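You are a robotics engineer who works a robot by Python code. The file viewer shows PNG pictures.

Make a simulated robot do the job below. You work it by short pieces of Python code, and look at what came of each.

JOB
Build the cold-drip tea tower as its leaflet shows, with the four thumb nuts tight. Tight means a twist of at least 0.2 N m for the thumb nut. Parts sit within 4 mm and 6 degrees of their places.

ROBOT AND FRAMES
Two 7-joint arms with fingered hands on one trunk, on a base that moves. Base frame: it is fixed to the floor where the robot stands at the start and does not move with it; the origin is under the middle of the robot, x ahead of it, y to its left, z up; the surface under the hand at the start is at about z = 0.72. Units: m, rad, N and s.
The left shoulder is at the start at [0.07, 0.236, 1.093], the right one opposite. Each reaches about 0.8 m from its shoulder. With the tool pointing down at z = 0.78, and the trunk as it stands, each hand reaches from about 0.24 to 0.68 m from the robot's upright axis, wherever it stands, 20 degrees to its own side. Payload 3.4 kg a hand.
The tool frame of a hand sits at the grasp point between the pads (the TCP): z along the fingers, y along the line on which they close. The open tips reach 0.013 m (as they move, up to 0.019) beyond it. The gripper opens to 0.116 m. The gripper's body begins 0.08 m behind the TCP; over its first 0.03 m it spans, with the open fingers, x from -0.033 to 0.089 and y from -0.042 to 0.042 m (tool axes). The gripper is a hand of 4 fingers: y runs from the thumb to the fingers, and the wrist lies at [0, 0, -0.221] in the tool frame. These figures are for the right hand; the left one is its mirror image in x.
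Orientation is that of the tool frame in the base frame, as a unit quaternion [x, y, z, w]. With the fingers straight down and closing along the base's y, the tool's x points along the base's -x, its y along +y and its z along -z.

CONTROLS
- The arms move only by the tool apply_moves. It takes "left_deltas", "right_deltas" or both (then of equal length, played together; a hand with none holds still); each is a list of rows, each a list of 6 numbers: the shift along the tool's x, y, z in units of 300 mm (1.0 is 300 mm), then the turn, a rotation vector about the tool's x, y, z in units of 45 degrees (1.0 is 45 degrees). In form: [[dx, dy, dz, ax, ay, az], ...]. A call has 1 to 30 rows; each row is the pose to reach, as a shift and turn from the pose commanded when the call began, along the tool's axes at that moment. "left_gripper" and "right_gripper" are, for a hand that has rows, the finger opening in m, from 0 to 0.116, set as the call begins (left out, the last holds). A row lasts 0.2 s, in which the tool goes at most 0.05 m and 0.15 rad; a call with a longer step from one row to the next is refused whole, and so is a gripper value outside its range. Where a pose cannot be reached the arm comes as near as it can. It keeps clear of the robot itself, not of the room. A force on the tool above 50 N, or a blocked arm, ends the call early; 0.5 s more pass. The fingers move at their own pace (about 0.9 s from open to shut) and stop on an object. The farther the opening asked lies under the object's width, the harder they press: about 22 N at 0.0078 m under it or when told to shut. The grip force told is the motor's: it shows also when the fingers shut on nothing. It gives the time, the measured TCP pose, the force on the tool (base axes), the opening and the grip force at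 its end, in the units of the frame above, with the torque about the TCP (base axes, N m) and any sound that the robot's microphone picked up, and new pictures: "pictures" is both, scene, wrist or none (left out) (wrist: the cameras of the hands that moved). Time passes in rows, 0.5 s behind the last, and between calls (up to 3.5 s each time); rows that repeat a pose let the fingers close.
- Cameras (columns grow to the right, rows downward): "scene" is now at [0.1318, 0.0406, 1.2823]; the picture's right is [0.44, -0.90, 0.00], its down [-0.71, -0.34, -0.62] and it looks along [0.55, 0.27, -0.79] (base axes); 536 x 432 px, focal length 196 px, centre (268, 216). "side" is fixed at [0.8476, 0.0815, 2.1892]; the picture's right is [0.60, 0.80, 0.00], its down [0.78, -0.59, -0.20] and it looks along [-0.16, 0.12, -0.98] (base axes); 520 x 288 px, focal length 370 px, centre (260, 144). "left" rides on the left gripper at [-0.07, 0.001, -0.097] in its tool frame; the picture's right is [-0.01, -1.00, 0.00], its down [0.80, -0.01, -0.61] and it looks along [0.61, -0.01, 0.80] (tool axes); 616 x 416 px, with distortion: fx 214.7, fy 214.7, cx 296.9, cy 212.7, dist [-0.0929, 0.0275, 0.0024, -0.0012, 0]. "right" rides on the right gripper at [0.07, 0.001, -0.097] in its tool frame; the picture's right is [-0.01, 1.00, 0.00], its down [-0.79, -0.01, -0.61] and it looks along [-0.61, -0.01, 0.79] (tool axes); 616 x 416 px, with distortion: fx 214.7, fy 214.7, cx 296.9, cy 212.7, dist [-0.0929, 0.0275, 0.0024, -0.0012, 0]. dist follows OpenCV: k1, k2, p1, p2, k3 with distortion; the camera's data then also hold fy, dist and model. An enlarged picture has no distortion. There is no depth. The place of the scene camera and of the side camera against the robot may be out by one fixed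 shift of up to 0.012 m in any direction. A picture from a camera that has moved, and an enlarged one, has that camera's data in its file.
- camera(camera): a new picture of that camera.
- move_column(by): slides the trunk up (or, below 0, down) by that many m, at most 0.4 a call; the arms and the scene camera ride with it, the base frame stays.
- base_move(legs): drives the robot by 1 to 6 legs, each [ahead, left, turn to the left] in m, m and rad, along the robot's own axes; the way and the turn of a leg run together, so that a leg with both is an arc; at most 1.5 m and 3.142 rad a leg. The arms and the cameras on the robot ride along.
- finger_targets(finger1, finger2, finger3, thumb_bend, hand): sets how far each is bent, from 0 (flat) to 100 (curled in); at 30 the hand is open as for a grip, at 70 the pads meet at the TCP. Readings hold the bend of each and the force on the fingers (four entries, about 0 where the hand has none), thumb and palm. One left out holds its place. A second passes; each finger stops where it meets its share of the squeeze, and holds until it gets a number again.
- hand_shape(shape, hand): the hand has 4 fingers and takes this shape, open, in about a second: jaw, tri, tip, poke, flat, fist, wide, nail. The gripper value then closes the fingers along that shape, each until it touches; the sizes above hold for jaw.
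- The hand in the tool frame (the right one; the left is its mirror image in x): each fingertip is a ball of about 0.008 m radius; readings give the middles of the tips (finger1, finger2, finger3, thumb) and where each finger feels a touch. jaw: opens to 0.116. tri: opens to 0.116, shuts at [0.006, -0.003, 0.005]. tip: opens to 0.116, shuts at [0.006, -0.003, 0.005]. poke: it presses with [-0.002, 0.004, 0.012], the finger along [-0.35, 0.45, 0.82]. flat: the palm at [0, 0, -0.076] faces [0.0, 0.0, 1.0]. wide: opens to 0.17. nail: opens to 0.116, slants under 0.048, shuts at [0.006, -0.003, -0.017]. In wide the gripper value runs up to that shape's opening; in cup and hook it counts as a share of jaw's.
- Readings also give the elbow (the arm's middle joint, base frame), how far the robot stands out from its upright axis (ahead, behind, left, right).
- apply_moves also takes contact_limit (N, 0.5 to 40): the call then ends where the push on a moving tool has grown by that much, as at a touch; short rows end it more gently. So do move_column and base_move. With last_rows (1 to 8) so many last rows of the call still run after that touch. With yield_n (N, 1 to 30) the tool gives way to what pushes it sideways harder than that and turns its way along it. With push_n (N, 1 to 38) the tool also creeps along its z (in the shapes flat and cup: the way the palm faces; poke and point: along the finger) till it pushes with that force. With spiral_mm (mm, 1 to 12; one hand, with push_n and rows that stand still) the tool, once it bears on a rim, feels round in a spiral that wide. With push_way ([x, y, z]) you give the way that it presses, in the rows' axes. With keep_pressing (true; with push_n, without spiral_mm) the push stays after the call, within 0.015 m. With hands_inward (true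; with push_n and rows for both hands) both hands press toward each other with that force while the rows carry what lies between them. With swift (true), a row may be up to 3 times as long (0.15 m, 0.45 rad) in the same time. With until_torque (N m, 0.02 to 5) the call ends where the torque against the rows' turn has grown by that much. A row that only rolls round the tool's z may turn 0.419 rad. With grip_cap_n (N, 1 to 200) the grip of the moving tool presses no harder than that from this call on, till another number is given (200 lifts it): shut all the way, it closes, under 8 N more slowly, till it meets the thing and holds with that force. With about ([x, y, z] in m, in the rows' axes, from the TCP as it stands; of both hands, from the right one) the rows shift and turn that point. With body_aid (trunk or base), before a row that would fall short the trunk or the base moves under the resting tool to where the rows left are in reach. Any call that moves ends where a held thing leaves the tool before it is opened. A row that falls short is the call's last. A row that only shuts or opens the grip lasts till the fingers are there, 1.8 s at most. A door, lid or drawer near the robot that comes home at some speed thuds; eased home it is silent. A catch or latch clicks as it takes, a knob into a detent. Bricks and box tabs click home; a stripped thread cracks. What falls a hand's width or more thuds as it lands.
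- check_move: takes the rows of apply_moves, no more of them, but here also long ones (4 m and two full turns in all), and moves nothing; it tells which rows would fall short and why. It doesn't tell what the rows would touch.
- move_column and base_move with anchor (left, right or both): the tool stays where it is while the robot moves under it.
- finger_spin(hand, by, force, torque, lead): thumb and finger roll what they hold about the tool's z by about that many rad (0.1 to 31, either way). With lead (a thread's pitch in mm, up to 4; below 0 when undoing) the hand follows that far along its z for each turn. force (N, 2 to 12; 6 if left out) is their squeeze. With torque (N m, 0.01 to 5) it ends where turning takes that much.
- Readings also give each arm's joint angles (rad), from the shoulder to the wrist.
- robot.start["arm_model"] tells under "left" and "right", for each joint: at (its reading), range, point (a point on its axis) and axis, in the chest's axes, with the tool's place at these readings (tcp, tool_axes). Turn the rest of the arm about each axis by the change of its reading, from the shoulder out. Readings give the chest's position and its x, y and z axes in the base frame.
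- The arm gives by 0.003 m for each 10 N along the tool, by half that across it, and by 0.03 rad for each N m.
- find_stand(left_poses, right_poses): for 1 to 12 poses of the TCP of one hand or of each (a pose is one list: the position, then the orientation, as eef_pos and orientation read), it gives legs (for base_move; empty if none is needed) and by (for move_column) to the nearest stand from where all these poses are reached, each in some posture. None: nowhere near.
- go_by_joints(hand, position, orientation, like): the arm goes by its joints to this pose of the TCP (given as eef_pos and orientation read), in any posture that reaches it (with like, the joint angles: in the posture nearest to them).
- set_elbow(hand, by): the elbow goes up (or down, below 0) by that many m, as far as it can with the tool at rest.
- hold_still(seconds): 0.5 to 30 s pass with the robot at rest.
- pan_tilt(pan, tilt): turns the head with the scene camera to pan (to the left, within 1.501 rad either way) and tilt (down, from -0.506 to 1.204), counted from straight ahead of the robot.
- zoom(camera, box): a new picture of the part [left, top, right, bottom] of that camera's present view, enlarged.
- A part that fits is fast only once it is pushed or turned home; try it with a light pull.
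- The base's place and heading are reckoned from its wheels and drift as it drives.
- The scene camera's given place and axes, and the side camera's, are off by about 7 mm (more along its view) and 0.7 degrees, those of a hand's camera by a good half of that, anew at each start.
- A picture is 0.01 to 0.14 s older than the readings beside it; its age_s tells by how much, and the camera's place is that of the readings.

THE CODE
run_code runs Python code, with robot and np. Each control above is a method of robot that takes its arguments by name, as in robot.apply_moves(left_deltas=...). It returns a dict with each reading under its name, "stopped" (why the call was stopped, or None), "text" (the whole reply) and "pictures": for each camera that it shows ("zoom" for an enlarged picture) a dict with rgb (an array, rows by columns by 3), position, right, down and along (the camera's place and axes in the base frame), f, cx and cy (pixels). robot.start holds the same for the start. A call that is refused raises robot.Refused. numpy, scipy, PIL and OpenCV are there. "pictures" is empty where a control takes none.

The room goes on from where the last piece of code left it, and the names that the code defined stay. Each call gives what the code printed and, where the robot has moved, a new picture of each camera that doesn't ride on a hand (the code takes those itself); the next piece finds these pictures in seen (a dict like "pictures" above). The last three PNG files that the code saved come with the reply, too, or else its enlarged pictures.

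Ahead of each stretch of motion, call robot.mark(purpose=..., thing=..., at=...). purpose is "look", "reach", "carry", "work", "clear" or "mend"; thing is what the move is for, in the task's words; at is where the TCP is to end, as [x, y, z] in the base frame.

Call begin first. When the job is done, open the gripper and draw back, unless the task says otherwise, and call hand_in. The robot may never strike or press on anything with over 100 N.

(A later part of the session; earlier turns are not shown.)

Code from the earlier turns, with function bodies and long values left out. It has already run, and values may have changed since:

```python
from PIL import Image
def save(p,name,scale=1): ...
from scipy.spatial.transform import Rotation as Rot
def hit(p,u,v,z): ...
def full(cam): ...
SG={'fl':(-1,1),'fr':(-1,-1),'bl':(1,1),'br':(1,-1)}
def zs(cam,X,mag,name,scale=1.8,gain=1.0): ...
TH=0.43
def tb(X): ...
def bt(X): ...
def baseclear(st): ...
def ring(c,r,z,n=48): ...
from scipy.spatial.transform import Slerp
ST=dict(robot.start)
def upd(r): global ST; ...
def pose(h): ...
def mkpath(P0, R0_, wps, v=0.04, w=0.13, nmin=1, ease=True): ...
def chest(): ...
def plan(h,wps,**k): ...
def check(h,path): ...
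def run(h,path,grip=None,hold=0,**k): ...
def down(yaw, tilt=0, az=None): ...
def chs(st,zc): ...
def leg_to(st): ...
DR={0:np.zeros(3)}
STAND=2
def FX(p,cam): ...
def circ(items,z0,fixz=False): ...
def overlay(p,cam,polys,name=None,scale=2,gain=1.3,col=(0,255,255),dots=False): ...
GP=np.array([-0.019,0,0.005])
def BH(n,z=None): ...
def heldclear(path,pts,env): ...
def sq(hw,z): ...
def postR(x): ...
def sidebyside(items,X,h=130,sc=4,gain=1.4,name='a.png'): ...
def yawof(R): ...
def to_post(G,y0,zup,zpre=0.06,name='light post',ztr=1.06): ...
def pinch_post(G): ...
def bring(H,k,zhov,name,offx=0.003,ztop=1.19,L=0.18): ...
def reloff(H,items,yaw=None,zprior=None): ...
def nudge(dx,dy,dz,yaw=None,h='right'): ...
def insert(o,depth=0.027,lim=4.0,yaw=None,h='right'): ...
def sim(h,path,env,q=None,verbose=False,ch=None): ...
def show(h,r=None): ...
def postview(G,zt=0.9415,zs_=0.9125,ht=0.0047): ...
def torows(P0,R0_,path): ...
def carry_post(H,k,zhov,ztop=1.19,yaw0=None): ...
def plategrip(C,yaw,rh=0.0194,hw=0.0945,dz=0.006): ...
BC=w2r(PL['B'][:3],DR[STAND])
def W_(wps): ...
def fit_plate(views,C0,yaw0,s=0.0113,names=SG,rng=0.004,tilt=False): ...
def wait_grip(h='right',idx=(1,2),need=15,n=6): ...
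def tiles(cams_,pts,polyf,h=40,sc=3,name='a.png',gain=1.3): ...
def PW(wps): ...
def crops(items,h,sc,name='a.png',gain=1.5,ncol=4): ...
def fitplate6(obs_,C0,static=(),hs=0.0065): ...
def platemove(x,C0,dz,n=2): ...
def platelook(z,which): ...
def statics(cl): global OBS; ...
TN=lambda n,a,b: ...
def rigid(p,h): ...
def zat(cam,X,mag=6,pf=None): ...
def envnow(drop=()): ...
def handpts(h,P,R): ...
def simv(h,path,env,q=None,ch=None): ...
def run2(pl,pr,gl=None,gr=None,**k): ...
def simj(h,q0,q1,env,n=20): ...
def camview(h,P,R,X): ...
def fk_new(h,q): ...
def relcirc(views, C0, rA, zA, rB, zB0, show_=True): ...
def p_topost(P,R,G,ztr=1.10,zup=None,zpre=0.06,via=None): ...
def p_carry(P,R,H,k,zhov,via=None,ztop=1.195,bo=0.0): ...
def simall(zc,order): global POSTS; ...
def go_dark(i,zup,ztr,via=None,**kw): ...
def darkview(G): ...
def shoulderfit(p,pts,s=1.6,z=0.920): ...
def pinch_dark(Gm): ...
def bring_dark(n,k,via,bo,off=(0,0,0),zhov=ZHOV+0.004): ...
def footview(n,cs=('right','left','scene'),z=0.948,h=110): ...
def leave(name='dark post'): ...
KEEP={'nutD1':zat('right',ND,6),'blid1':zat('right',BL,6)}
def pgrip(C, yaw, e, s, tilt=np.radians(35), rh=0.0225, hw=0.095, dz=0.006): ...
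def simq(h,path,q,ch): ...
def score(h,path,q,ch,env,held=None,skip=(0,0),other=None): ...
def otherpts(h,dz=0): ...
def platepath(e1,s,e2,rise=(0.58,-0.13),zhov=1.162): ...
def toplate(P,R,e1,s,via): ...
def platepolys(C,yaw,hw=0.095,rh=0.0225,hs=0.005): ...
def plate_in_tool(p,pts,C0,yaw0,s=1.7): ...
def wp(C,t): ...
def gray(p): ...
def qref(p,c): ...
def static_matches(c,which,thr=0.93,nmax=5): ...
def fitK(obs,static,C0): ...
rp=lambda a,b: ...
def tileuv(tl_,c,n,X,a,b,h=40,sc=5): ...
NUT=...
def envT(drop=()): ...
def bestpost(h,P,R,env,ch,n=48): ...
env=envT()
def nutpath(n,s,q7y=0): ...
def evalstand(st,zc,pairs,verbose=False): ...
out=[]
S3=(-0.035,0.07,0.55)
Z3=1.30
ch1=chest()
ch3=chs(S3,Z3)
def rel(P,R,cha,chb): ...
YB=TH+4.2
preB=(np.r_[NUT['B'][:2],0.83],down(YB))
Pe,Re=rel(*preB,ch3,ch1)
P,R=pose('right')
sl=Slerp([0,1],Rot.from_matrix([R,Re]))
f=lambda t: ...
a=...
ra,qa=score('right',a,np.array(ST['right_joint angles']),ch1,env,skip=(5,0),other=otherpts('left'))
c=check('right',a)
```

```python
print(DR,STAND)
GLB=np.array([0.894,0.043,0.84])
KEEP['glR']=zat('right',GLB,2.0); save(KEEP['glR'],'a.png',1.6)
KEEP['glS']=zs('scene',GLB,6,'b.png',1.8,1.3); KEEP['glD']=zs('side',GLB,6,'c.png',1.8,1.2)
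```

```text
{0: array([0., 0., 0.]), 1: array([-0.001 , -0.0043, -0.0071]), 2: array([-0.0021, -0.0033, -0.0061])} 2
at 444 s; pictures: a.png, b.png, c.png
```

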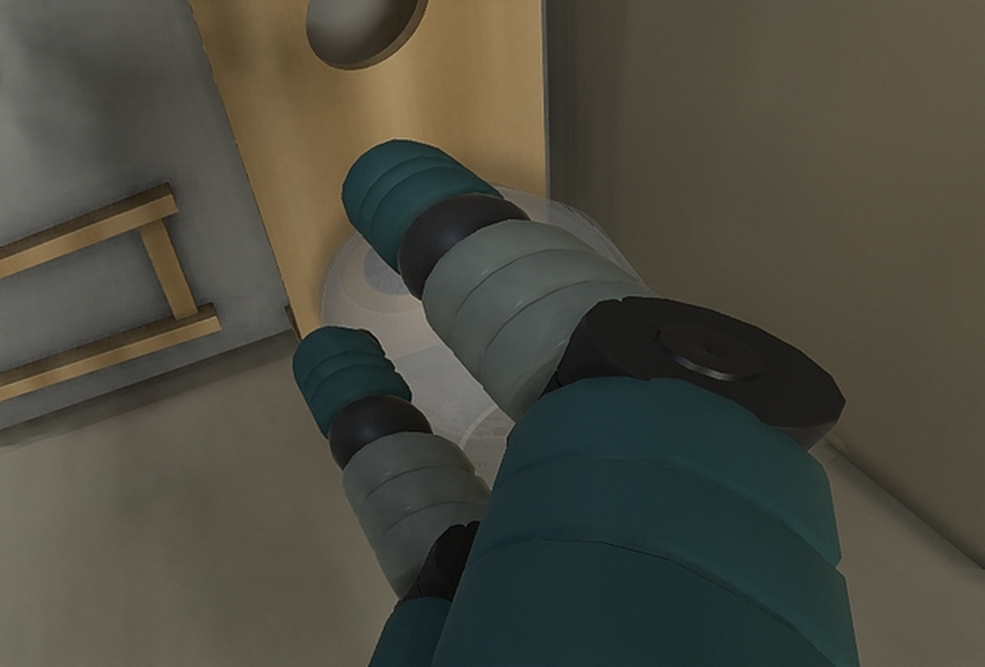

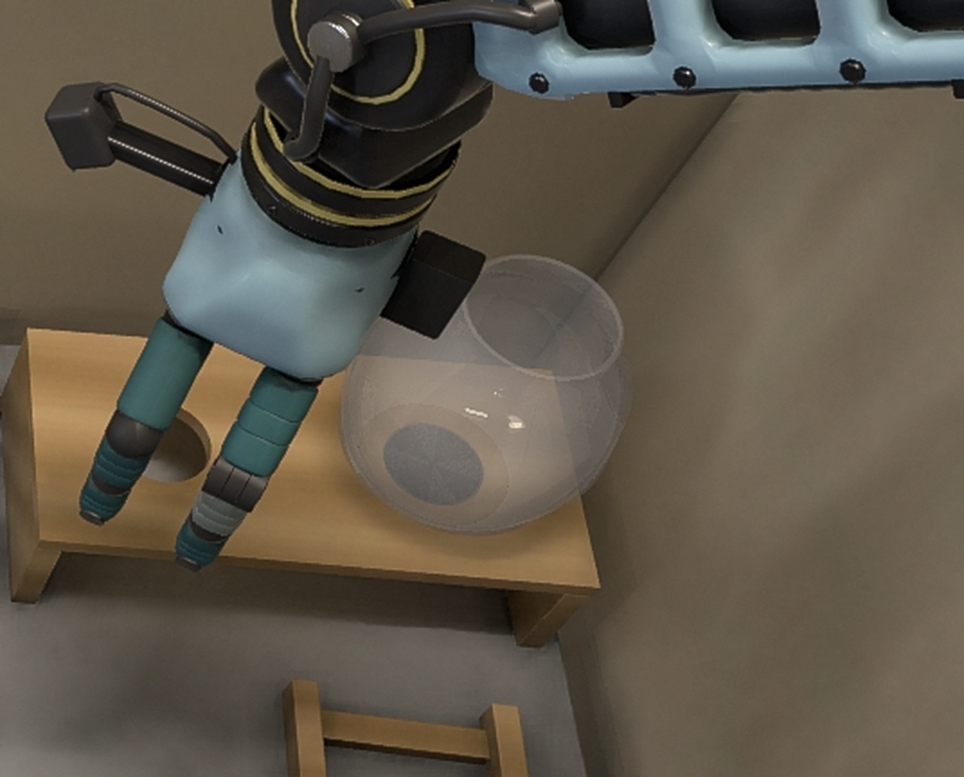

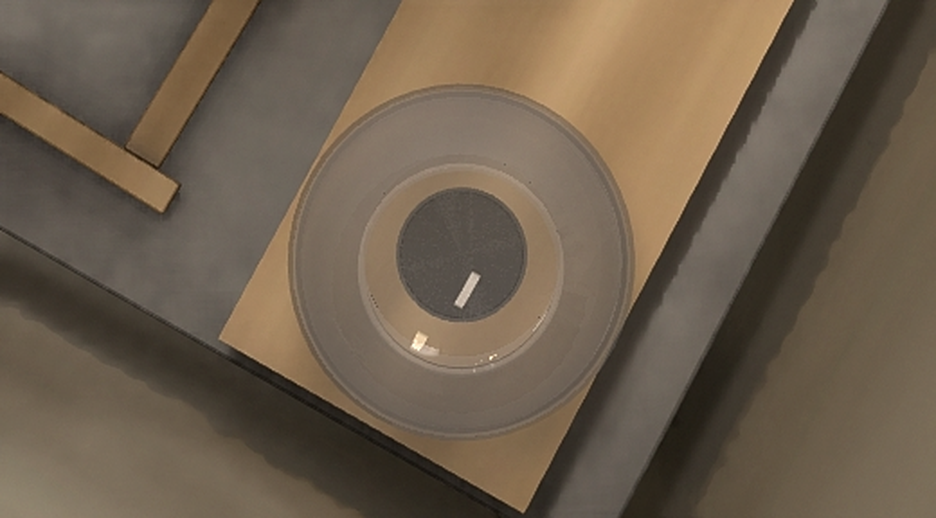

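```python
robot.mark(purpose='reach',thing='thumb nut',at=[float(NUT['B'][0]),float(NUT['B'][1]),0.737])
r=upd(robot.base_move(legs=[leg_to(S3)])); print(ST['stopped'],ST['robot x, y, heading']); show('right')
if not ST['stopped']:
    r=upd(robot.move_column(by=float(Z3-chest()[0][2]))); show('right'); show('left')
ST_={n:BH(n,1.142) for n in SG}
tl=tiles(['scene'],{**ST_,'C':NUT['C']},lambda n,X:[ring(X,0.003 if n in SG else 0.014,X[2],12)],h=40,sc=3)
pn=zat('right',NUT['B'],2.5); overlay(pn,'right',[ring(NUT['B'],0.014,0.7343)],'b.png',1.6,1.2)
```

```text
None [-0.0631, 0.0492, 0.981]
right t=445.9 stop: None | P [0.5708 0.0839 0.9566] tb [ 0.5538 -0.1617  0.9566] z [ 0.001 -0.007 -1.   ] yaw -1.651 F [0.6, 0.5, -0.5] T [0.01, 0.03, 0.01] gap 0.088 ff [0.0, 0.1, 0.1, 0.0, 0.1, 0.0] q [ 1.44  1.32 -2.22  1.43 -1.49  0.8  -1.98] elbow [ 0.36 -0.27  1.39] chestz 1.4206 []
right t=447.9 stop: None | P [0.5701 0.0824 0.8389] tb [ 0.5526 -0.1628  0.8389] z [ 0.005 -0.006 -1.   ] yaw -1.651 F [0.4, 0.4, 0.3] T [-0.02, -0.06, 0.02] gap 0.088 ff [0.0, 0.0, 0.1, 0.0, 0.0, 0.0] q [ 1.4   1.32 -2.18  1.42 -1.5   0.8  -1.98] elbow [ 0.35 -0.27  1.27] chestz 1.3011 []
left t=447.9 stop: None | P [0.0656 0.4998 1.2077] tb [0.268  0.427  1.2077] z [ 0.265  0.058 -0.963] yaw 0.229 F [-0.5, -0.4, 0.4] T [0.01, 0.0, 0.0] gap 0.0142 ff [0.0, 0.1, 0.0, 0.1, 0.0, 0.0] q [ 1.56  0.91 -1.17  2.04 -1.5   1.66 -1.19] elbow [-0.04  0.58  1.31] chestz 1.3011 []
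at 448 s; pictures: scene, side, a.png, b.png
```

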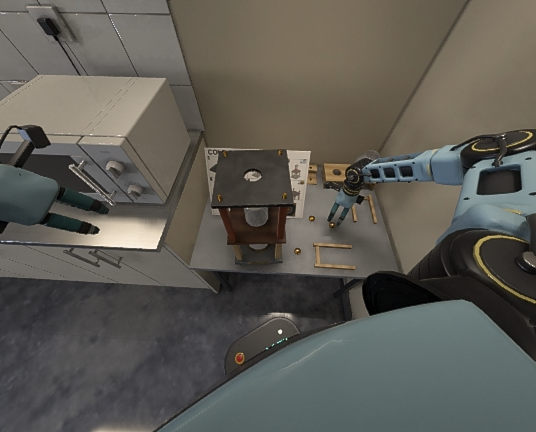

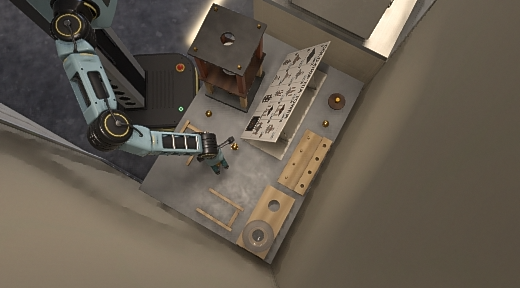

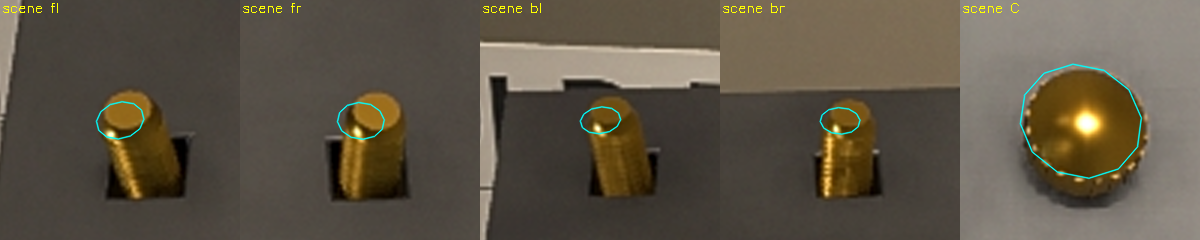

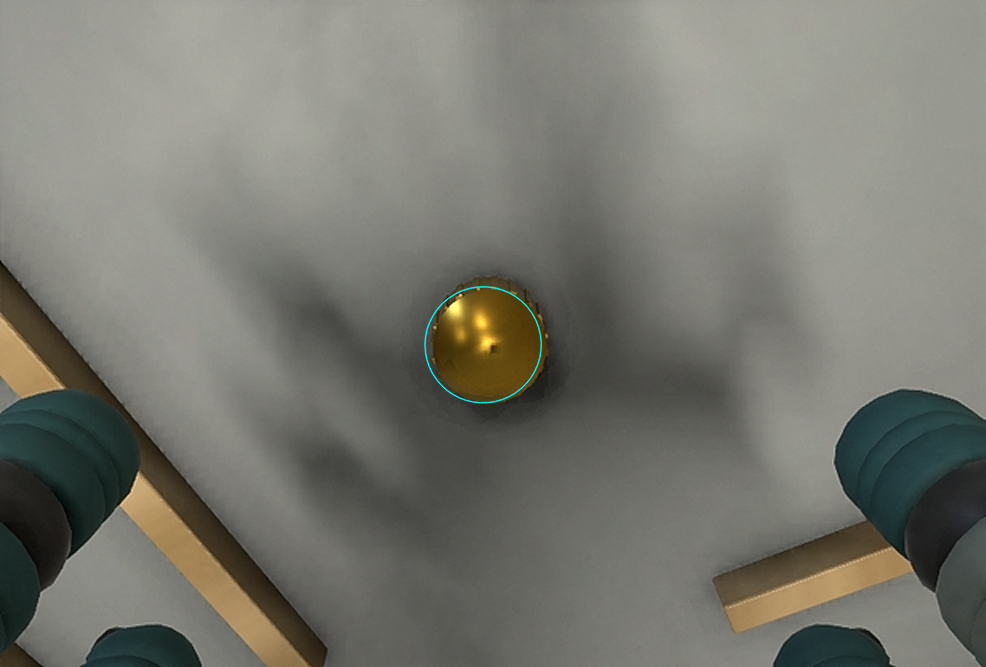

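```python
NB=hit(FX(pn,'right'),491/1.6,345/1.6,0.7343); print(NB-NUT['B'])
RB=down(yawof(pose('right')[1]))
r=run('right',plan('right',[(np.r_[NB[:2],0.762],RB)],v=0.025),grip=0.022); show('right'); print(ST['right_fingertips'])
def nutview(X,name='a.png',mag=3.5):
    p=zat('right',X,mag); P,R=pose('right'); ax=P+R[:,2]*(X[2]-P[2])/R[2,2]
    overlay(p,'right',[ring(ax,0.0139,X[2],40)],name,1.6,1.3,dots=True); return p
pn=nutview(NB)
```

```text
[0.0019 0.0004 0.    ]
right t=449.4 stop: None | P [0.5716 0.0807 0.7618] tb [ 0.5532 -0.1649  0.7618] z [-0.006  0.    -1.   ] yaw -1.654 F [-0.3, -0.3, 0.1] T [0.0, 0.07, 0.04] gap 0.0218 ff [0.0, 0.1, 0.1, 0.1, 0.0, 0.0] q [ 1.12  1.1  -2.13  1.12 -1.26  0.63 -2.16] elbow [ 0.38 -0.23  1.23] chestz 1.3012 []
[[0.0178, 0.0159, 0.0034], [-0.0185, 0.0154, 0.0026], [-0.0186, -0.0141, 0.0035], [0.0197, -0.0166, 0.0031]]
at 449 s; pictures: scene, side, a.png
```

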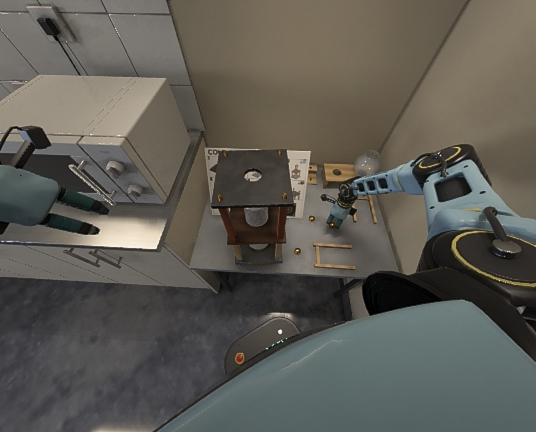

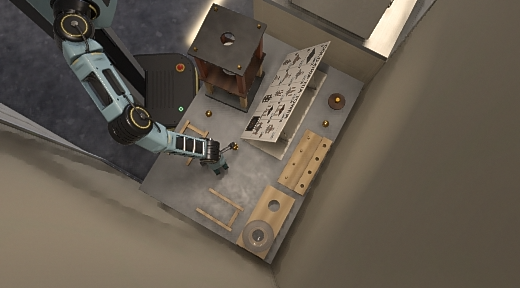

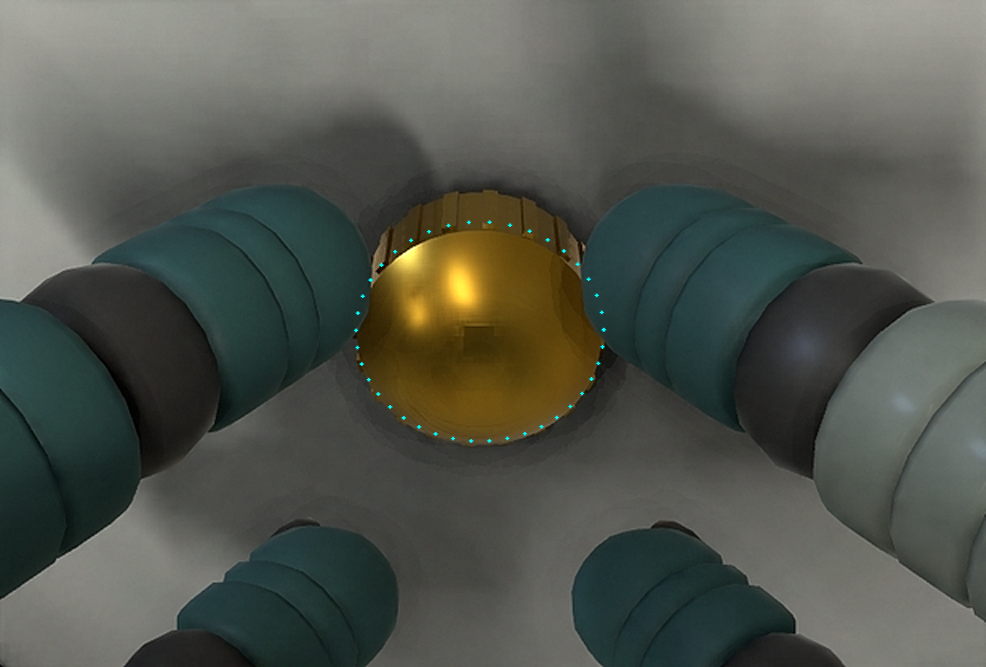

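```python
P,R=pose('right'); d=R@np.array([-0.0006,0,0])
r=run('right',[(P+d+[0,0,-z],R) for z in (0.008,0.016,0.021,0.024,0.027,0.030)],contact_limit=2.5); show('right'); print(ST['right_fingertips'],ST.get('right_touch'))
pn=nutview(NB,mag=3)
```

```text
right t=451.6 stop: stopped in row 6 (right hand): the force on the tool changed by as much as was asked; the commanded pose now lies on the row's line, as far along as the tool got | P [0.5711 0.0807 0.7332] tb [ 0.5528 -0.1647  0.7332] z [-0.006  0.    -1.   ] yaw -1.654 F [0.2, -0.8, 0.1] T [-0.02, 0.03, 0.03] gap 0.0226 ff [0.0, 0.2, 0.0, 0.0, 0.1, 0.1] q [ 1.01  1.01 -2.08  0.97 -1.17  0.6  -2.25] elbow [ 0.37 -0.21  1.2 ] chestz 1.3011 []
[[0.0191, 0.0189, 0.0053], [-0.0186, 0.0194, 0.0046], [-0.0185, -0.019, 0.0056], [0.0192, -0.0188, 0.0043]] None
at 452 s; pictures: scene, side, a.png
```

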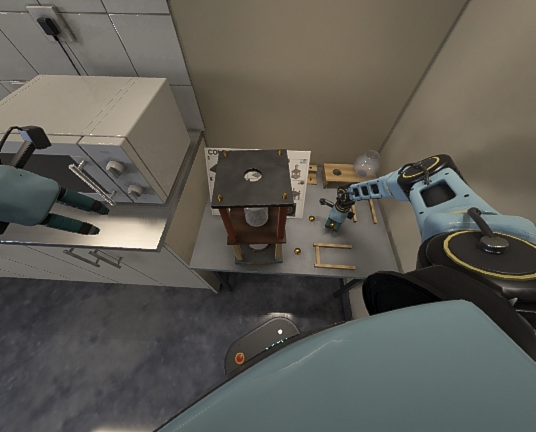

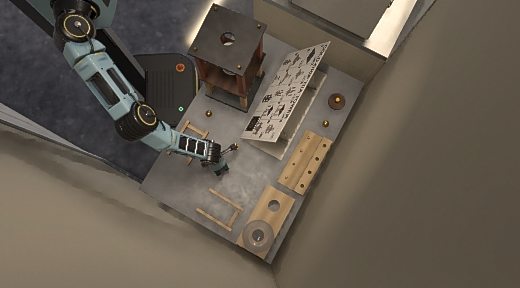

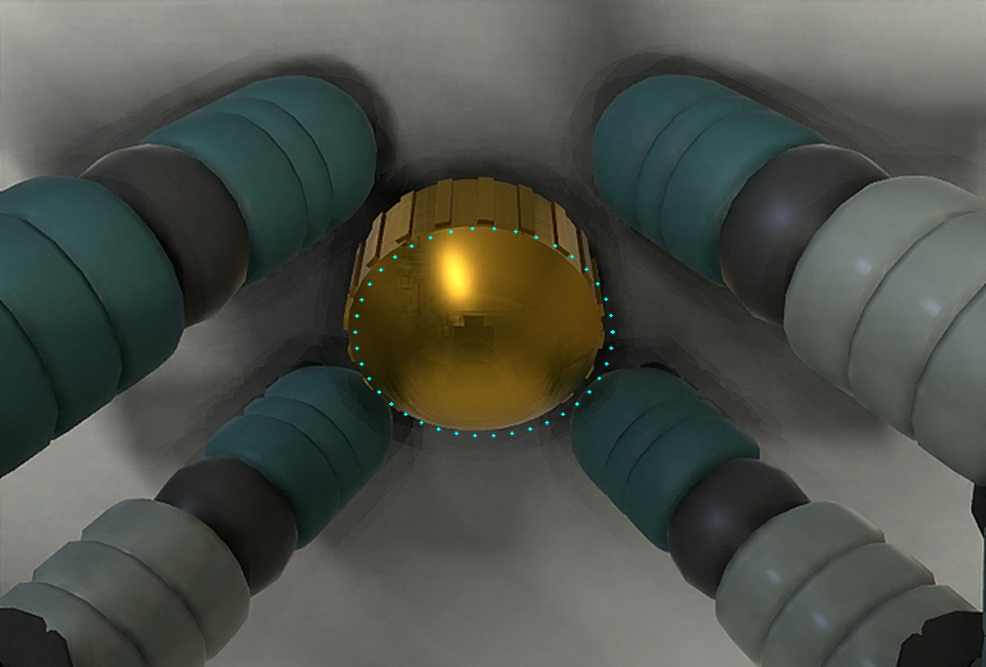

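```python
ZT_=pose('right')[0][2]
P,R=pose('right'); r=run('right',[(P+[0,0,0.0003],R)]*2,grip=0.0); show('right'); print(ST['right_fingertips'],ST.get('right_touch'),ST['right_grip_force'])
pn=nutview(NB,mag=3)
```

```text
right t=453.4 stop: None | P [0.5718 0.0792 0.7342] tb [ 0.5528 -0.1664  0.7342] z [-0.006  0.    -1.   ] yaw -1.654 F [-0.2, -0.3, -0.1] T [0.0, 0.01, 0.0] gap 0.0 ff [0.0, 0.1, 0.0, 0.0, 0.0, 0.0] q [ 1.01  1.01 -2.07  0.97 -1.17  0.6  -2.25] elbow [ 0.37 -0.21  1.2 ] chestz 1.3011 []
[[0.0197, 0.003, 0.0035], [-0.019, 0.0026, 0.0029], [-0.019, -0.0031, 0.0041], [0.0192, -0.0035, 0.0019]] None 18.4
at 453 s; pictures: scene, side, a.png
```

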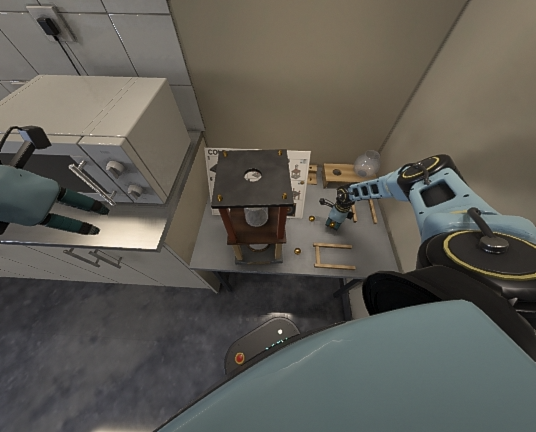

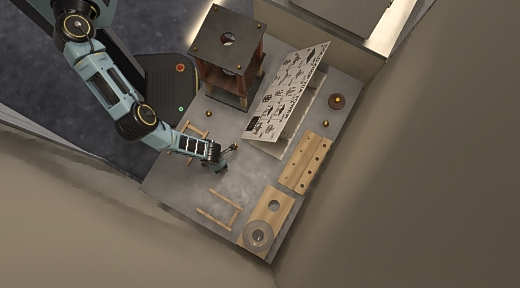

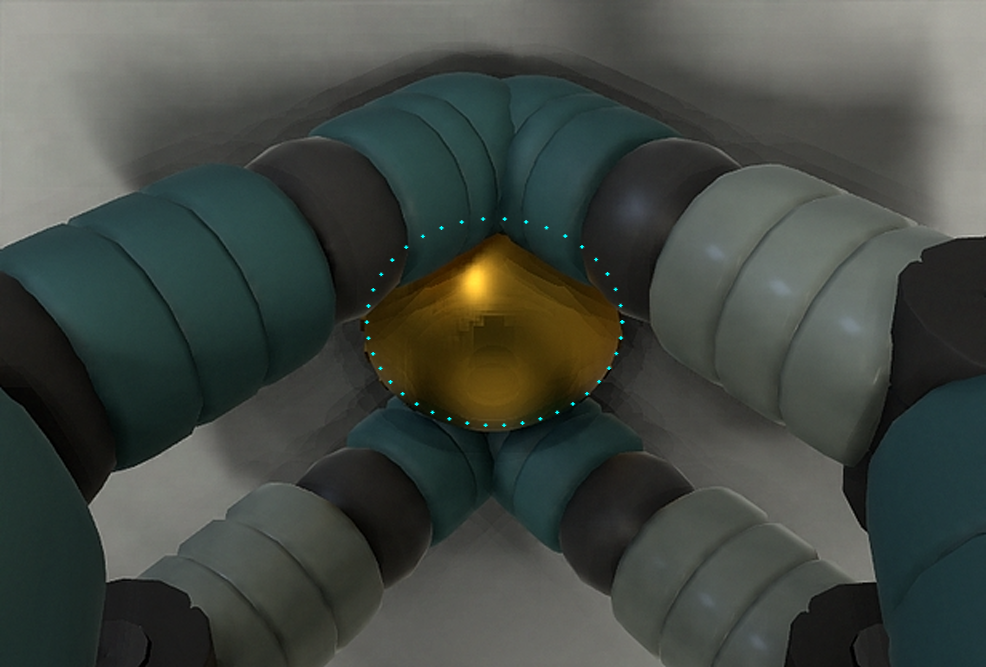

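```python
robot.mark(purpose='mend',thing='thumb nut',at=[float(x_) for x_ in pose('right')[0]+pose('right')[1][:,0]*0.0185])
P,R=pose('right'); d=R@np.array([0.0185,0,0]); d[2]=0
r=run('right',[(P+[0,0,0.001],R)]*2+[(P+d*0.5+[0,0,0.001],R),(P+d,R)],grip=0.040); show('right'); print(ST['right_fingertips'])
def nutview(z,name='a.png',mag=3.5,extra=[]):
    P,R=pose('right'); G=P+R@GP; X=np.r_[G[:2],z]; p=zat('right',X,mag)
    overlay(p,'right',[ring(X,0.0139,z,40)]+extra,name,1.6,1.3,dots=True); return p
pn=nutview(0.7338)
```

```text
right t=455.4 stop: None | P [0.5731 0.0976 0.7342] tb [ 0.5616 -0.1502  0.7342] z [-0.006  0.    -1.   ] yaw -1.654 F [0.3, -0.4, 1.1] T [0.03, -0.04, 0.0] gap 0.0412 ff [2.3, 2.4, 0.0, 0.1, 0.0, 0.0] q [ 1.01  0.96 -2.06  0.93 -1.17  0.63 -2.24] elbow [ 0.38 -0.2   1.19] chestz 1.3012 []
[[0.0188, 0.0289, 0.004], [-0.0187, 0.0278, 0.0037], [-0.0196, -0.0277, 0.0032], [0.0192, -0.0278, 0.004]]
at 456 s; pictures: scene, side, a.png
```

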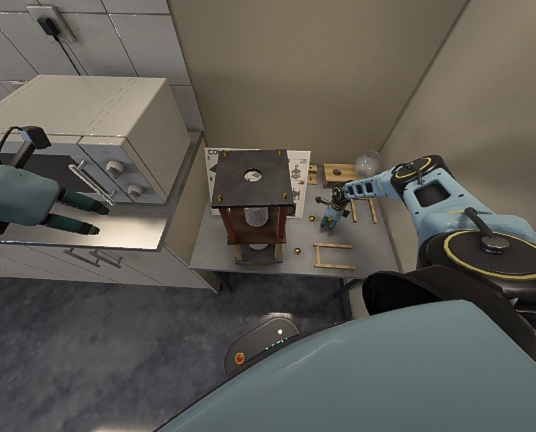

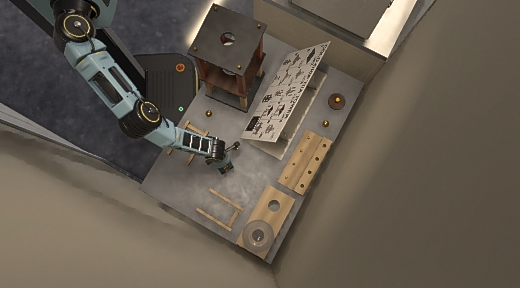

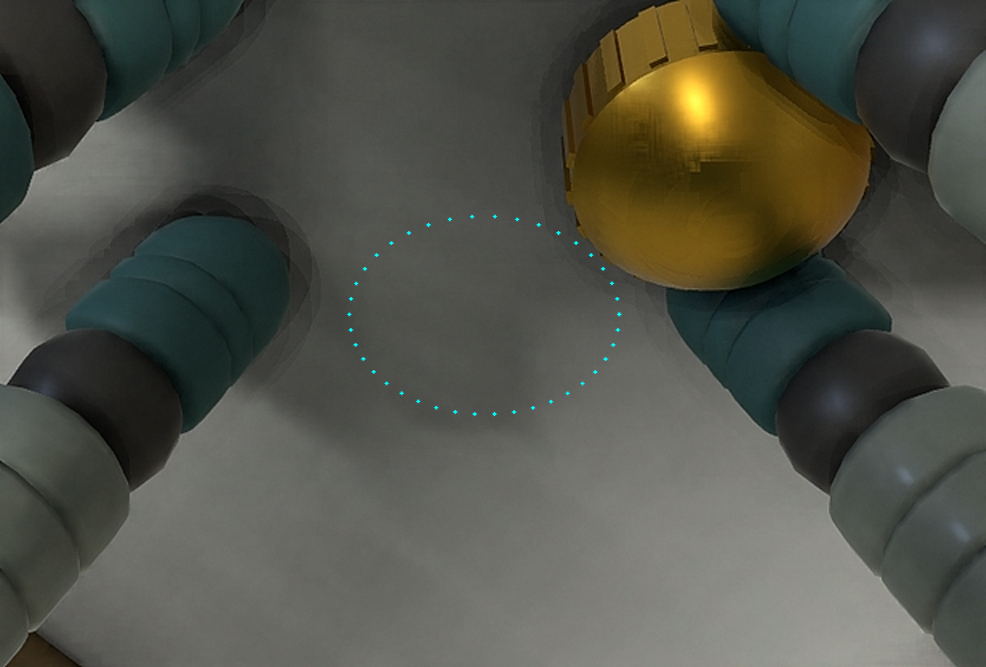

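```python
print(ST.get('right_touch'),ST['right_bend'])
P,R=pose('right')
pn=zat('right',P+R@np.array([0,0.015,0.003]),2.5); save(pn,'a.png',1.6)
pz=zs('scene',P+R@np.array([0,0.015,0.003]),6,'b.png',1.8,1.4)
```

```text
[[0.0125, 0.0262, 0.0041], [-0.0112, 0.0279, 0.004], None, None] [56.0, 56.0, 56.0, 56.0]
at 456 s; pictures: a.png, b.png
```

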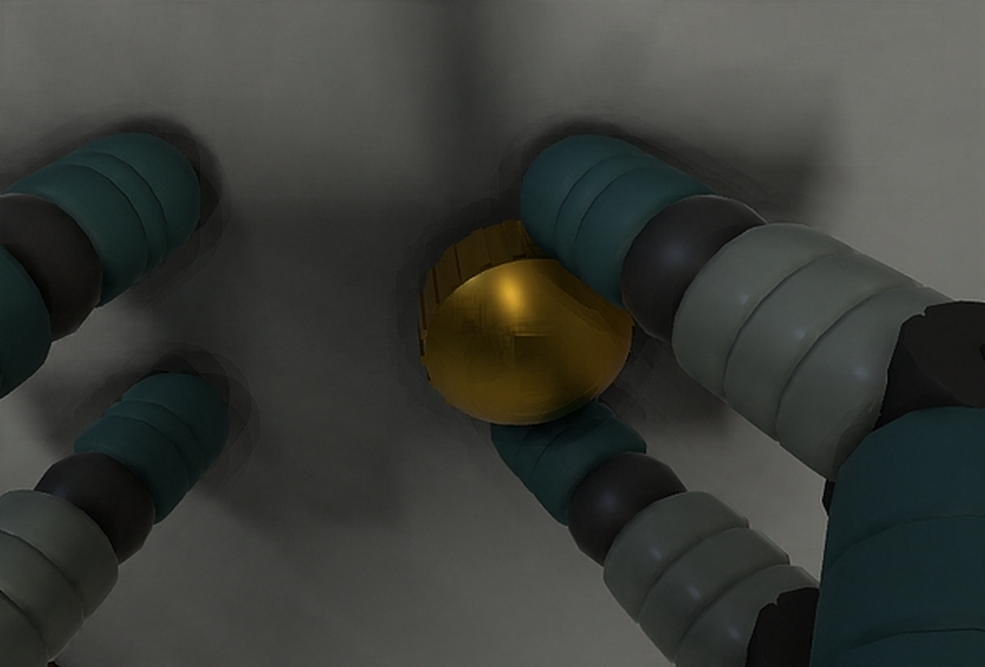

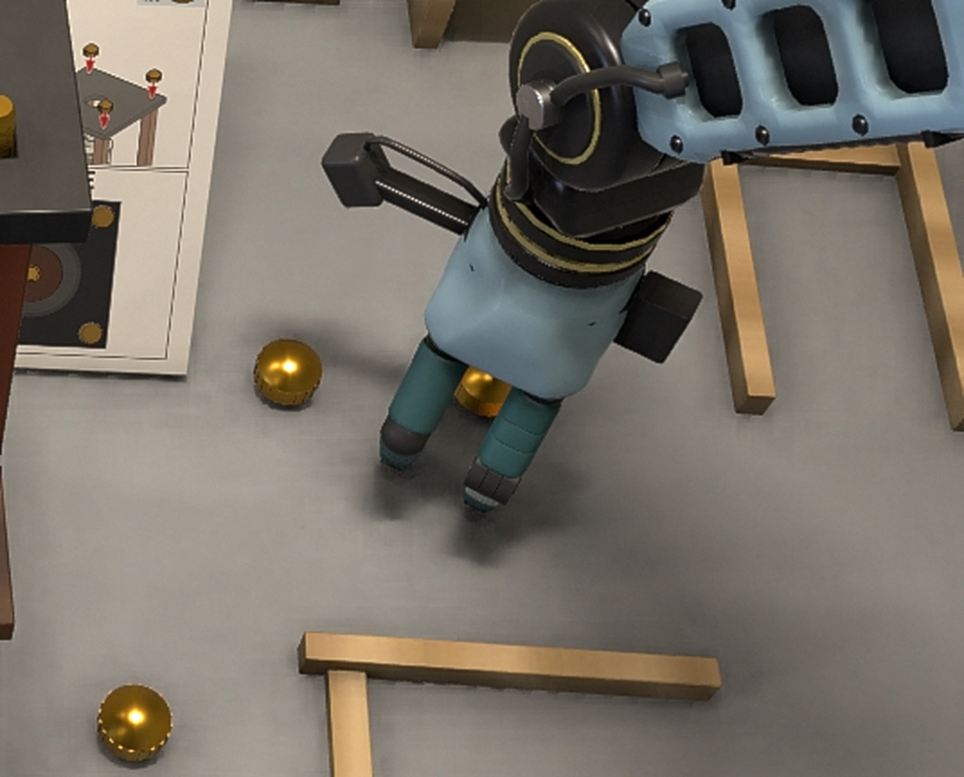

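```python
r=upd(robot.finger_targets(finger1=42,hand='right')); show('right'); print(ST['right_fingertips'],ST.get('right_touch'))
P,R=pose('right')
pn=zat('right',P+R@np.array([0,0.02,0.003]),2.5); save(pn,'a.png',1.6)
```

```text
right t=456.6 stop: None | P [0.5732 0.0973 0.7346] tb [ 0.5616 -0.1505  0.7346] z [-0.004 -0.001 -1.   ] yaw -1.654 F [-0.3, -0.3, 1.4] T [-0.05, -0.01, 0.01] gap 0.0614 ff [0.0, 1.7, 0.0, 0.0, 0.0, 0.1] q [ 1.01  0.96 -2.06  0.93 -1.17  0.63 -2.23] elbow [ 0.38 -0.2   1.19] chestz 1.3012 []
[[0.0195, 0.0478, 0.0052], [-0.0187, 0.0271, 0.005], [-0.0196, -0.0277, 0.0032], [0.0192, -0.0278, 0.004]] [None, [-0.0175, 0.0284, 0.013], None, None]
at 457 s; pictures: scene, side, a.png
```

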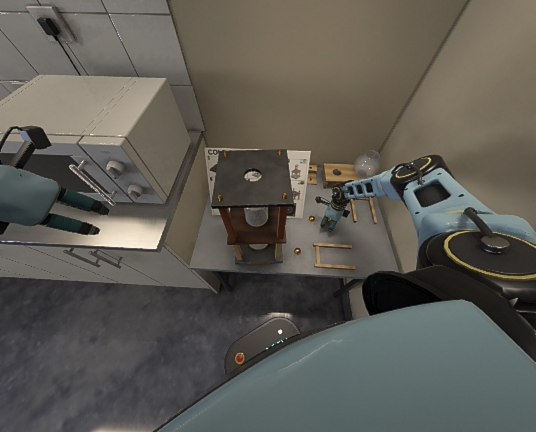

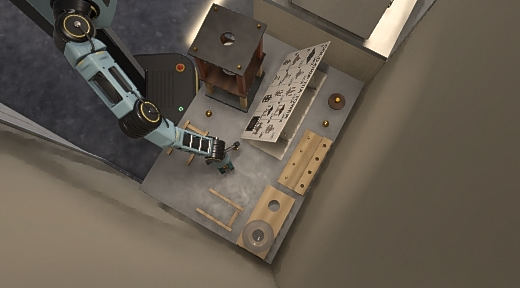

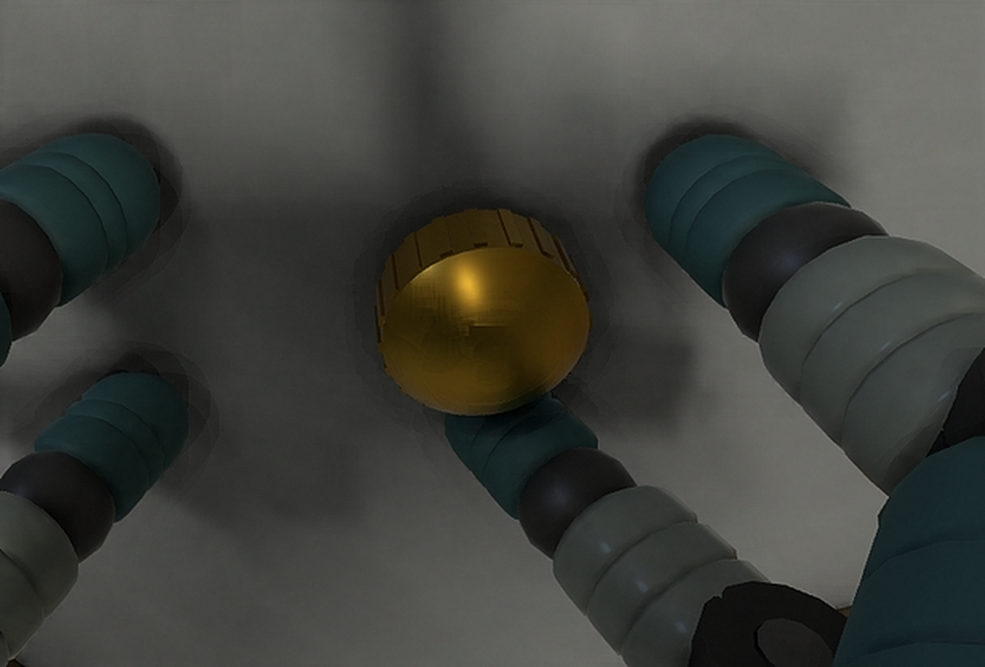

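```python
pts=[(381,330),(590,320),(485,247),(483,414),(410,275),(560,272),(410,386),(557,384)]
for z in (0.732,0.7338,0.736): print(circ([(pn,'right',1.6,pts)],z,True))
cN,_=circ([(pn,'right',1.6,pts)],0.7338,True)
P,R=pose('right'); l=R.T@(np.r_[cN[:2],P[2]]-P); print(l)
d=R@np.array([l[0]+0.019,l[1],0]); d[2]=0; dy_=R@np.array([0.002,l[1]*0.7,0]); dy_[2]=0
r=run('right',[(P+dy_+[0,0,0.002],R),(P+d*0.6+dy_*0.4+[0,0,0.002],R),(P+d+[0,0,0.001],R)]); show('right'); print(ST['right_fingertips'])
pn=nutview(0.7338)
```

```text
(array([0.5952, 0.0952, 0.014 , 0.732 ]), np.float64(0.0009))
(array([0.5948, 0.0965, 0.0137, 0.7338]), np.float64(0.0009))
(array([0.5944, 0.0981, 0.0134, 0.736 ]), np.float64(0.0009))
[ 0.001   0.0216 -0.0001]
right t=457.6 stop: None | P [0.5951 0.1154 0.7347] tb [ 0.589  -0.1432  0.7347] z [-0.006 -0.003 -1.   ] yaw -1.654 F [0.4, -0.1, 1.2] T [-0.01, -0.02, 0.01] gap 0.0614 ff [0.1, 0.8, 0.0, 0.0, 0.1, 0.0] q [ 0.96  0.84 -1.98  0.68 -1.07  0.72 -2.38] elbow [ 0.38 -0.17  1.18] chestz 1.3009 []
[[0.0195, 0.0478, 0.0052], [-0.0196, 0.0251, 0.006], [-0.0196, -0.0277, 0.0032], [0.0192, -0.0278, 0.004]]
at 458 s; pictures: scene, side, a.png
```

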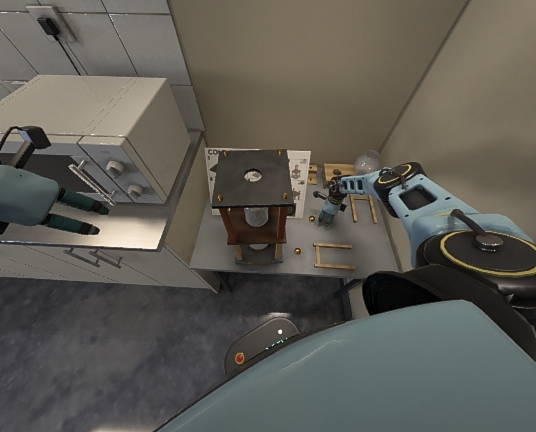

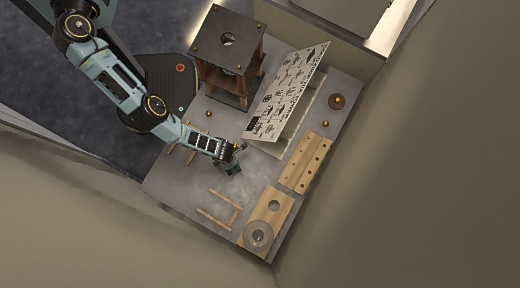

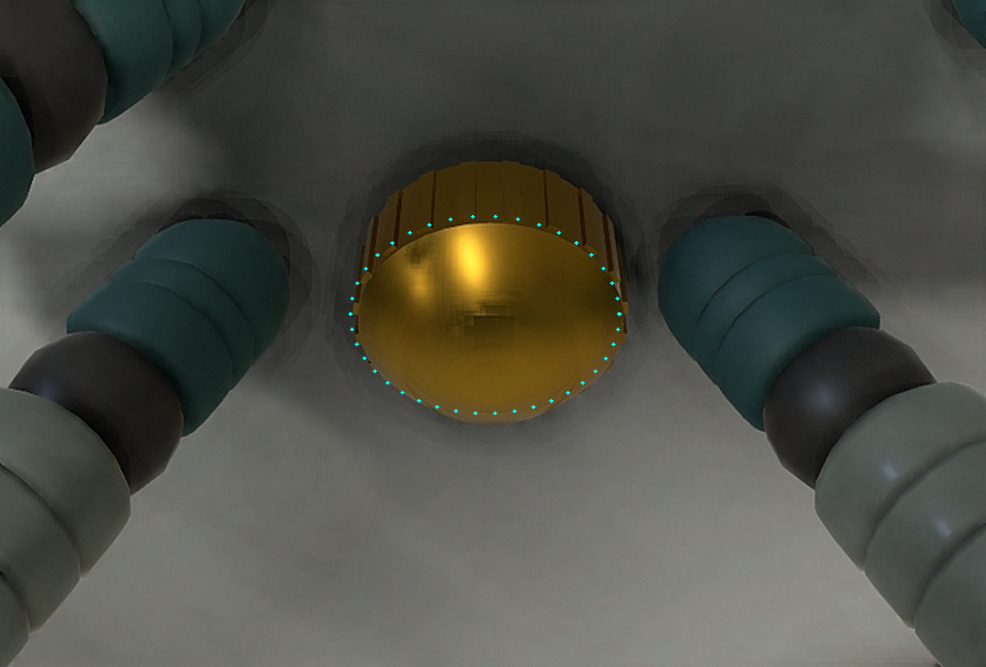

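```python
robot.mark(purpose='reach',thing='thumb nut',at=[float(x_) for x_ in pose('right')[0]])
P,R=pose('right'); r=run('right',[(P+[0,0,0.0005],R)]*2,grip=0.0,grip_cap_n=14); show('right'); wait_grip(need=8,n=3); print(ST['right_finger forces'],ST['right_fingertips'],ST.get('right_touch'))
pn=nutview(0.7338)
```

```text
right t=463.0 stop: None | P [0.5963 0.1145 0.7346] tb [ 0.5897 -0.1445  0.7346] z [-0.006  0.    -1.   ] yaw -1.651 F [0.4, 0.9, -0.2] T [-0.01, 0.0, 0.01] gap 0.0058 ff [0.0, 11.3, 11.3, 0.0, 0.0, 0.0] q [ 0.96  0.84 -1.98  0.68 -1.07  0.72 -2.38] elbow [ 0.38 -0.17  1.18] chestz 1.3009 []
[0.0, 11.3, 11.3, 0.0, 0.0, 0.0] [[0.0195, 0.0068, 0.0036], [-0.0187, 0.0156, 0.0047], [-0.019, -0.0208, 0.0034], [0.0188, -0.0028, 0.004]] [None, [-0.0188, 0.0108, 0.0045], [-0.0183, -0.0161, 0.004], None]
at 463 s; pictures: scene, side, a.png
```

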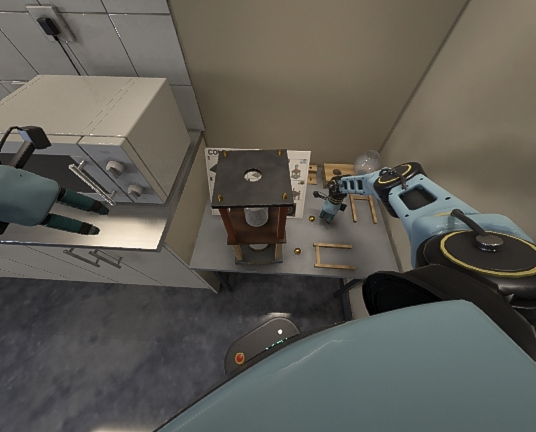

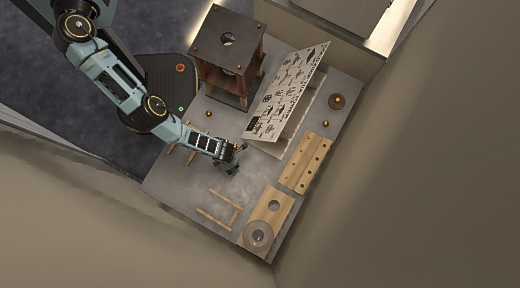

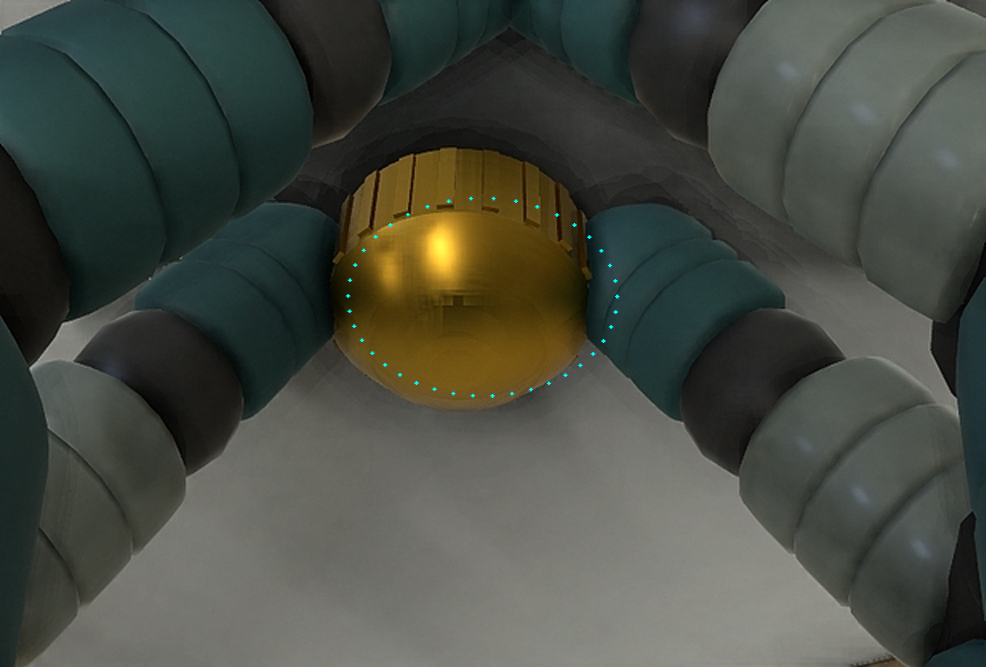

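```python
def gripaxis():
    t=ST.get('right_touch'); tp=np.array(ST['right_fingertips']); return np.array([-0.019,(tp[1,1]+tp[2,1])/2,0.0])
def carry_nut(s,q7end=-2.7,zh=1.168,via=None,off=(0.001,-0.001,0),go=True):
    P,R=pose('right'); ga=gripaxis(); a=tb(P+R@ga); b=tb(BH(s)); y0=yawof(R); q0=np.array(ST['right_joint angles']); Ht=BH(s)+np.array(off)
    m=np.array([max(a[0],0.52),min(a[1]+0.03,-0.06),1.04]) if via is None else np.array(via)
    def mk(dy):
        f=lambda t:down(y0+dy*t); wp=lambda X,t:(np.asarray(X)-f(t)@ga,f(t))
        w1=[wp(bt([a[0],min(a[1],-0.03) if a[1]>-0.03 else a[1],0.82]),0.0),wp(bt(m),0.35),wp(bt([m[0]*0.75+b[0]*0.25,max(0.0,b[1]*0.3),1.185]),0.7),wp(np.r_[Ht[:2],1.185],1),wp(np.r_[Ht[:2],zh],1)]
        return [(P+[0,0,0.006],R),(P+[0,0,0.022],R)]+mkpath(P+[0,0,0.022],R,w1)
    dy=0.0
    for i in range(3):
        qe=simq('right',mk(dy),q0,chest())[-1][0]; dy+=qe[6]-q7end
    pth=mk(dy); rs,qe=score('right',pth,q0,chest(),env,skip=(3,2),other=otherpts('left')); c=check('right',pth); print(rs,qe.round(2),len(pth),'dyaw',round(dy,2),c)
    if go and rs['arm']>0.015 and rs['hand']>0.012 and rs['mar']>0.05 and 'every row' in c:
        robot.mark(purpose='carry',thing='thumb nut',at=[float(x_) for x_ in pth[-1][0]-[0,0,0.015]])
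        run('right',pth); show('right'); print('err',pose('right')[0]-pth[-1][0],ST['right_fingertips']); return True
    sim('right',pth,env,verbose=True)
carry_nut('fl',go=False)
```

```text
{'arm': 0.075, 'hand': 0.031, 'mar': 0.294, 'self': 0.108, 'err': 0.0, 'other': 0.103} [ 1.9   0.53 -1.66  1.84 -1.28  1.58 -2.7 ] 24 dyaw 1.91 every row is in reach
0 [ 0.98  0.87 -1.99  0.73 -1.08  0.72 -2.37] E [ 0.38 -0.18  1.18] arm 0.101 leaflet11 hand 0.031 leaflet5 err 0.000 self 0.138
4 [ 1.39  1.23 -2.1   1.29 -1.41  0.89 -2.17] E [ 0.37 -0.25  1.27] arm 0.120 rightwall5 hand 0.072 leaflet5 err 0.000 self 0.170
8 [ 1.74  1.46 -1.96  1.63 -1.56  1.35 -2.48] E [ 0.34 -0.29  1.3 ] arm 0.077 rightwall5 hand 0.100 kplate5 err 0.000 self 0.181
12 [ 1.91  1.32 -1.81  1.73 -1.47  1.65 -2.66] E [ 0.36 -0.26  1.33] arm 0.104 rightwall5 hand 0.074 kplate10 err 0.000 self 0.175
16 [ 1.95  0.98 -1.73  1.74 -1.33  1.69 -2.71] E [ 0.4  -0.19  1.36] arm 0.182 rightwall5 hand 0.069 post_br8 err 0.000 self 0.149
20 [ 1.94  0.65 -1.66  1.83 -1.26  1.62 -2.62] E [ 0.41 -0.1   1.38] arm 0.209 post_fr8 hand 0.069 post_fl10 err 0.000 self 0.120
23 [ 1.9   0.53 -1.66  1.84 -1.28  1.58 -2.7 ] E [ 0.41 -0.07  1.38] arm 0.192 post_fl11 hand 0.059 post_fl7 err 0.000 self 0.109
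MIN arm 0.075 hand 0.031 jointmargin 0.29
at 463 s; pictures: scene, side
```

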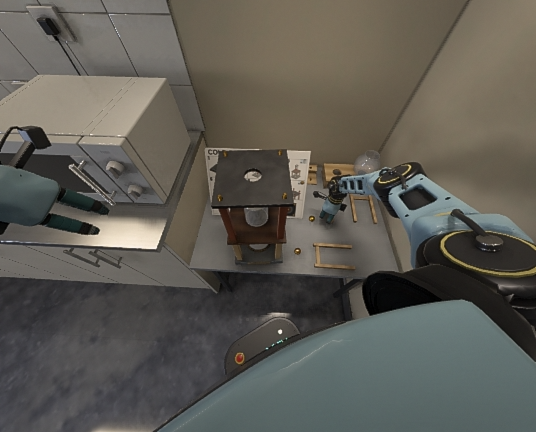

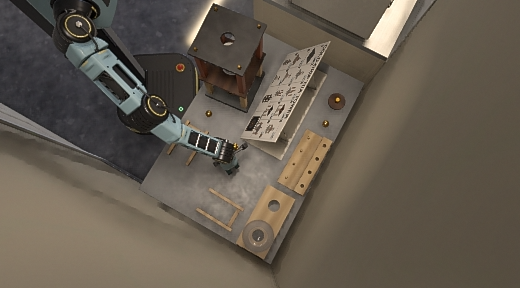

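```python
def studview(s):
    X=BH(s,1.143)
    a=zat('right',X,3.0); b=zat('scene',X,6); save(a,'a.png',1.6)
    im=Image.fromarray(np.clip(np.asarray(b['rgb'])*1.3,0,255).astype(np.uint8)); im.resize((int(im.width*1.8),int(im.height*1.8)),Image.LANCZOS).save('b.png'); return a,b
if carry_nut('fl'):
    pa,pb=studview('fl'); save(full('left'),'c.png',1.5)
```

```text
{'arm': 0.075, 'hand': 0.031, 'mar': 0.294, 'self': 0.108, 'err': 0.0, 'other': 0.103} [ 1.9   0.53 -1.66  1.84 -1.28  1.58 -2.7 ] 24 dyaw 1.91 every row is in reach
right t=469.0 stop: None | P [0.227  0.3645 1.1645] tb [0.3583 0.2367 1.1645] z [ 0.003 -0.006 -1.   ] yaw 0.255 F [0.2, 0.2, 0.1] T [0.0, 0.0, 0.01] gap 0.0057 ff [0.1, 11.2, 11.2, 0.1, 0.1, 0.1] q [ 1.9   0.52 -1.67  1.82 -1.28  1.57 -2.7 ] elbow [ 0.41 -0.06  1.38] chestz 1.3023 []
err [ 0.0008  0.0037 -0.0035] [[0.0195, 0.0068, 0.0036], [-0.0187, 0.0156, 0.0047], [-0.019, -0.0208, 0.0034], [0.0188, -0.0028, 0.004]]
at 469 s; pictures: scene, side, a.png, b.png, c.png
```

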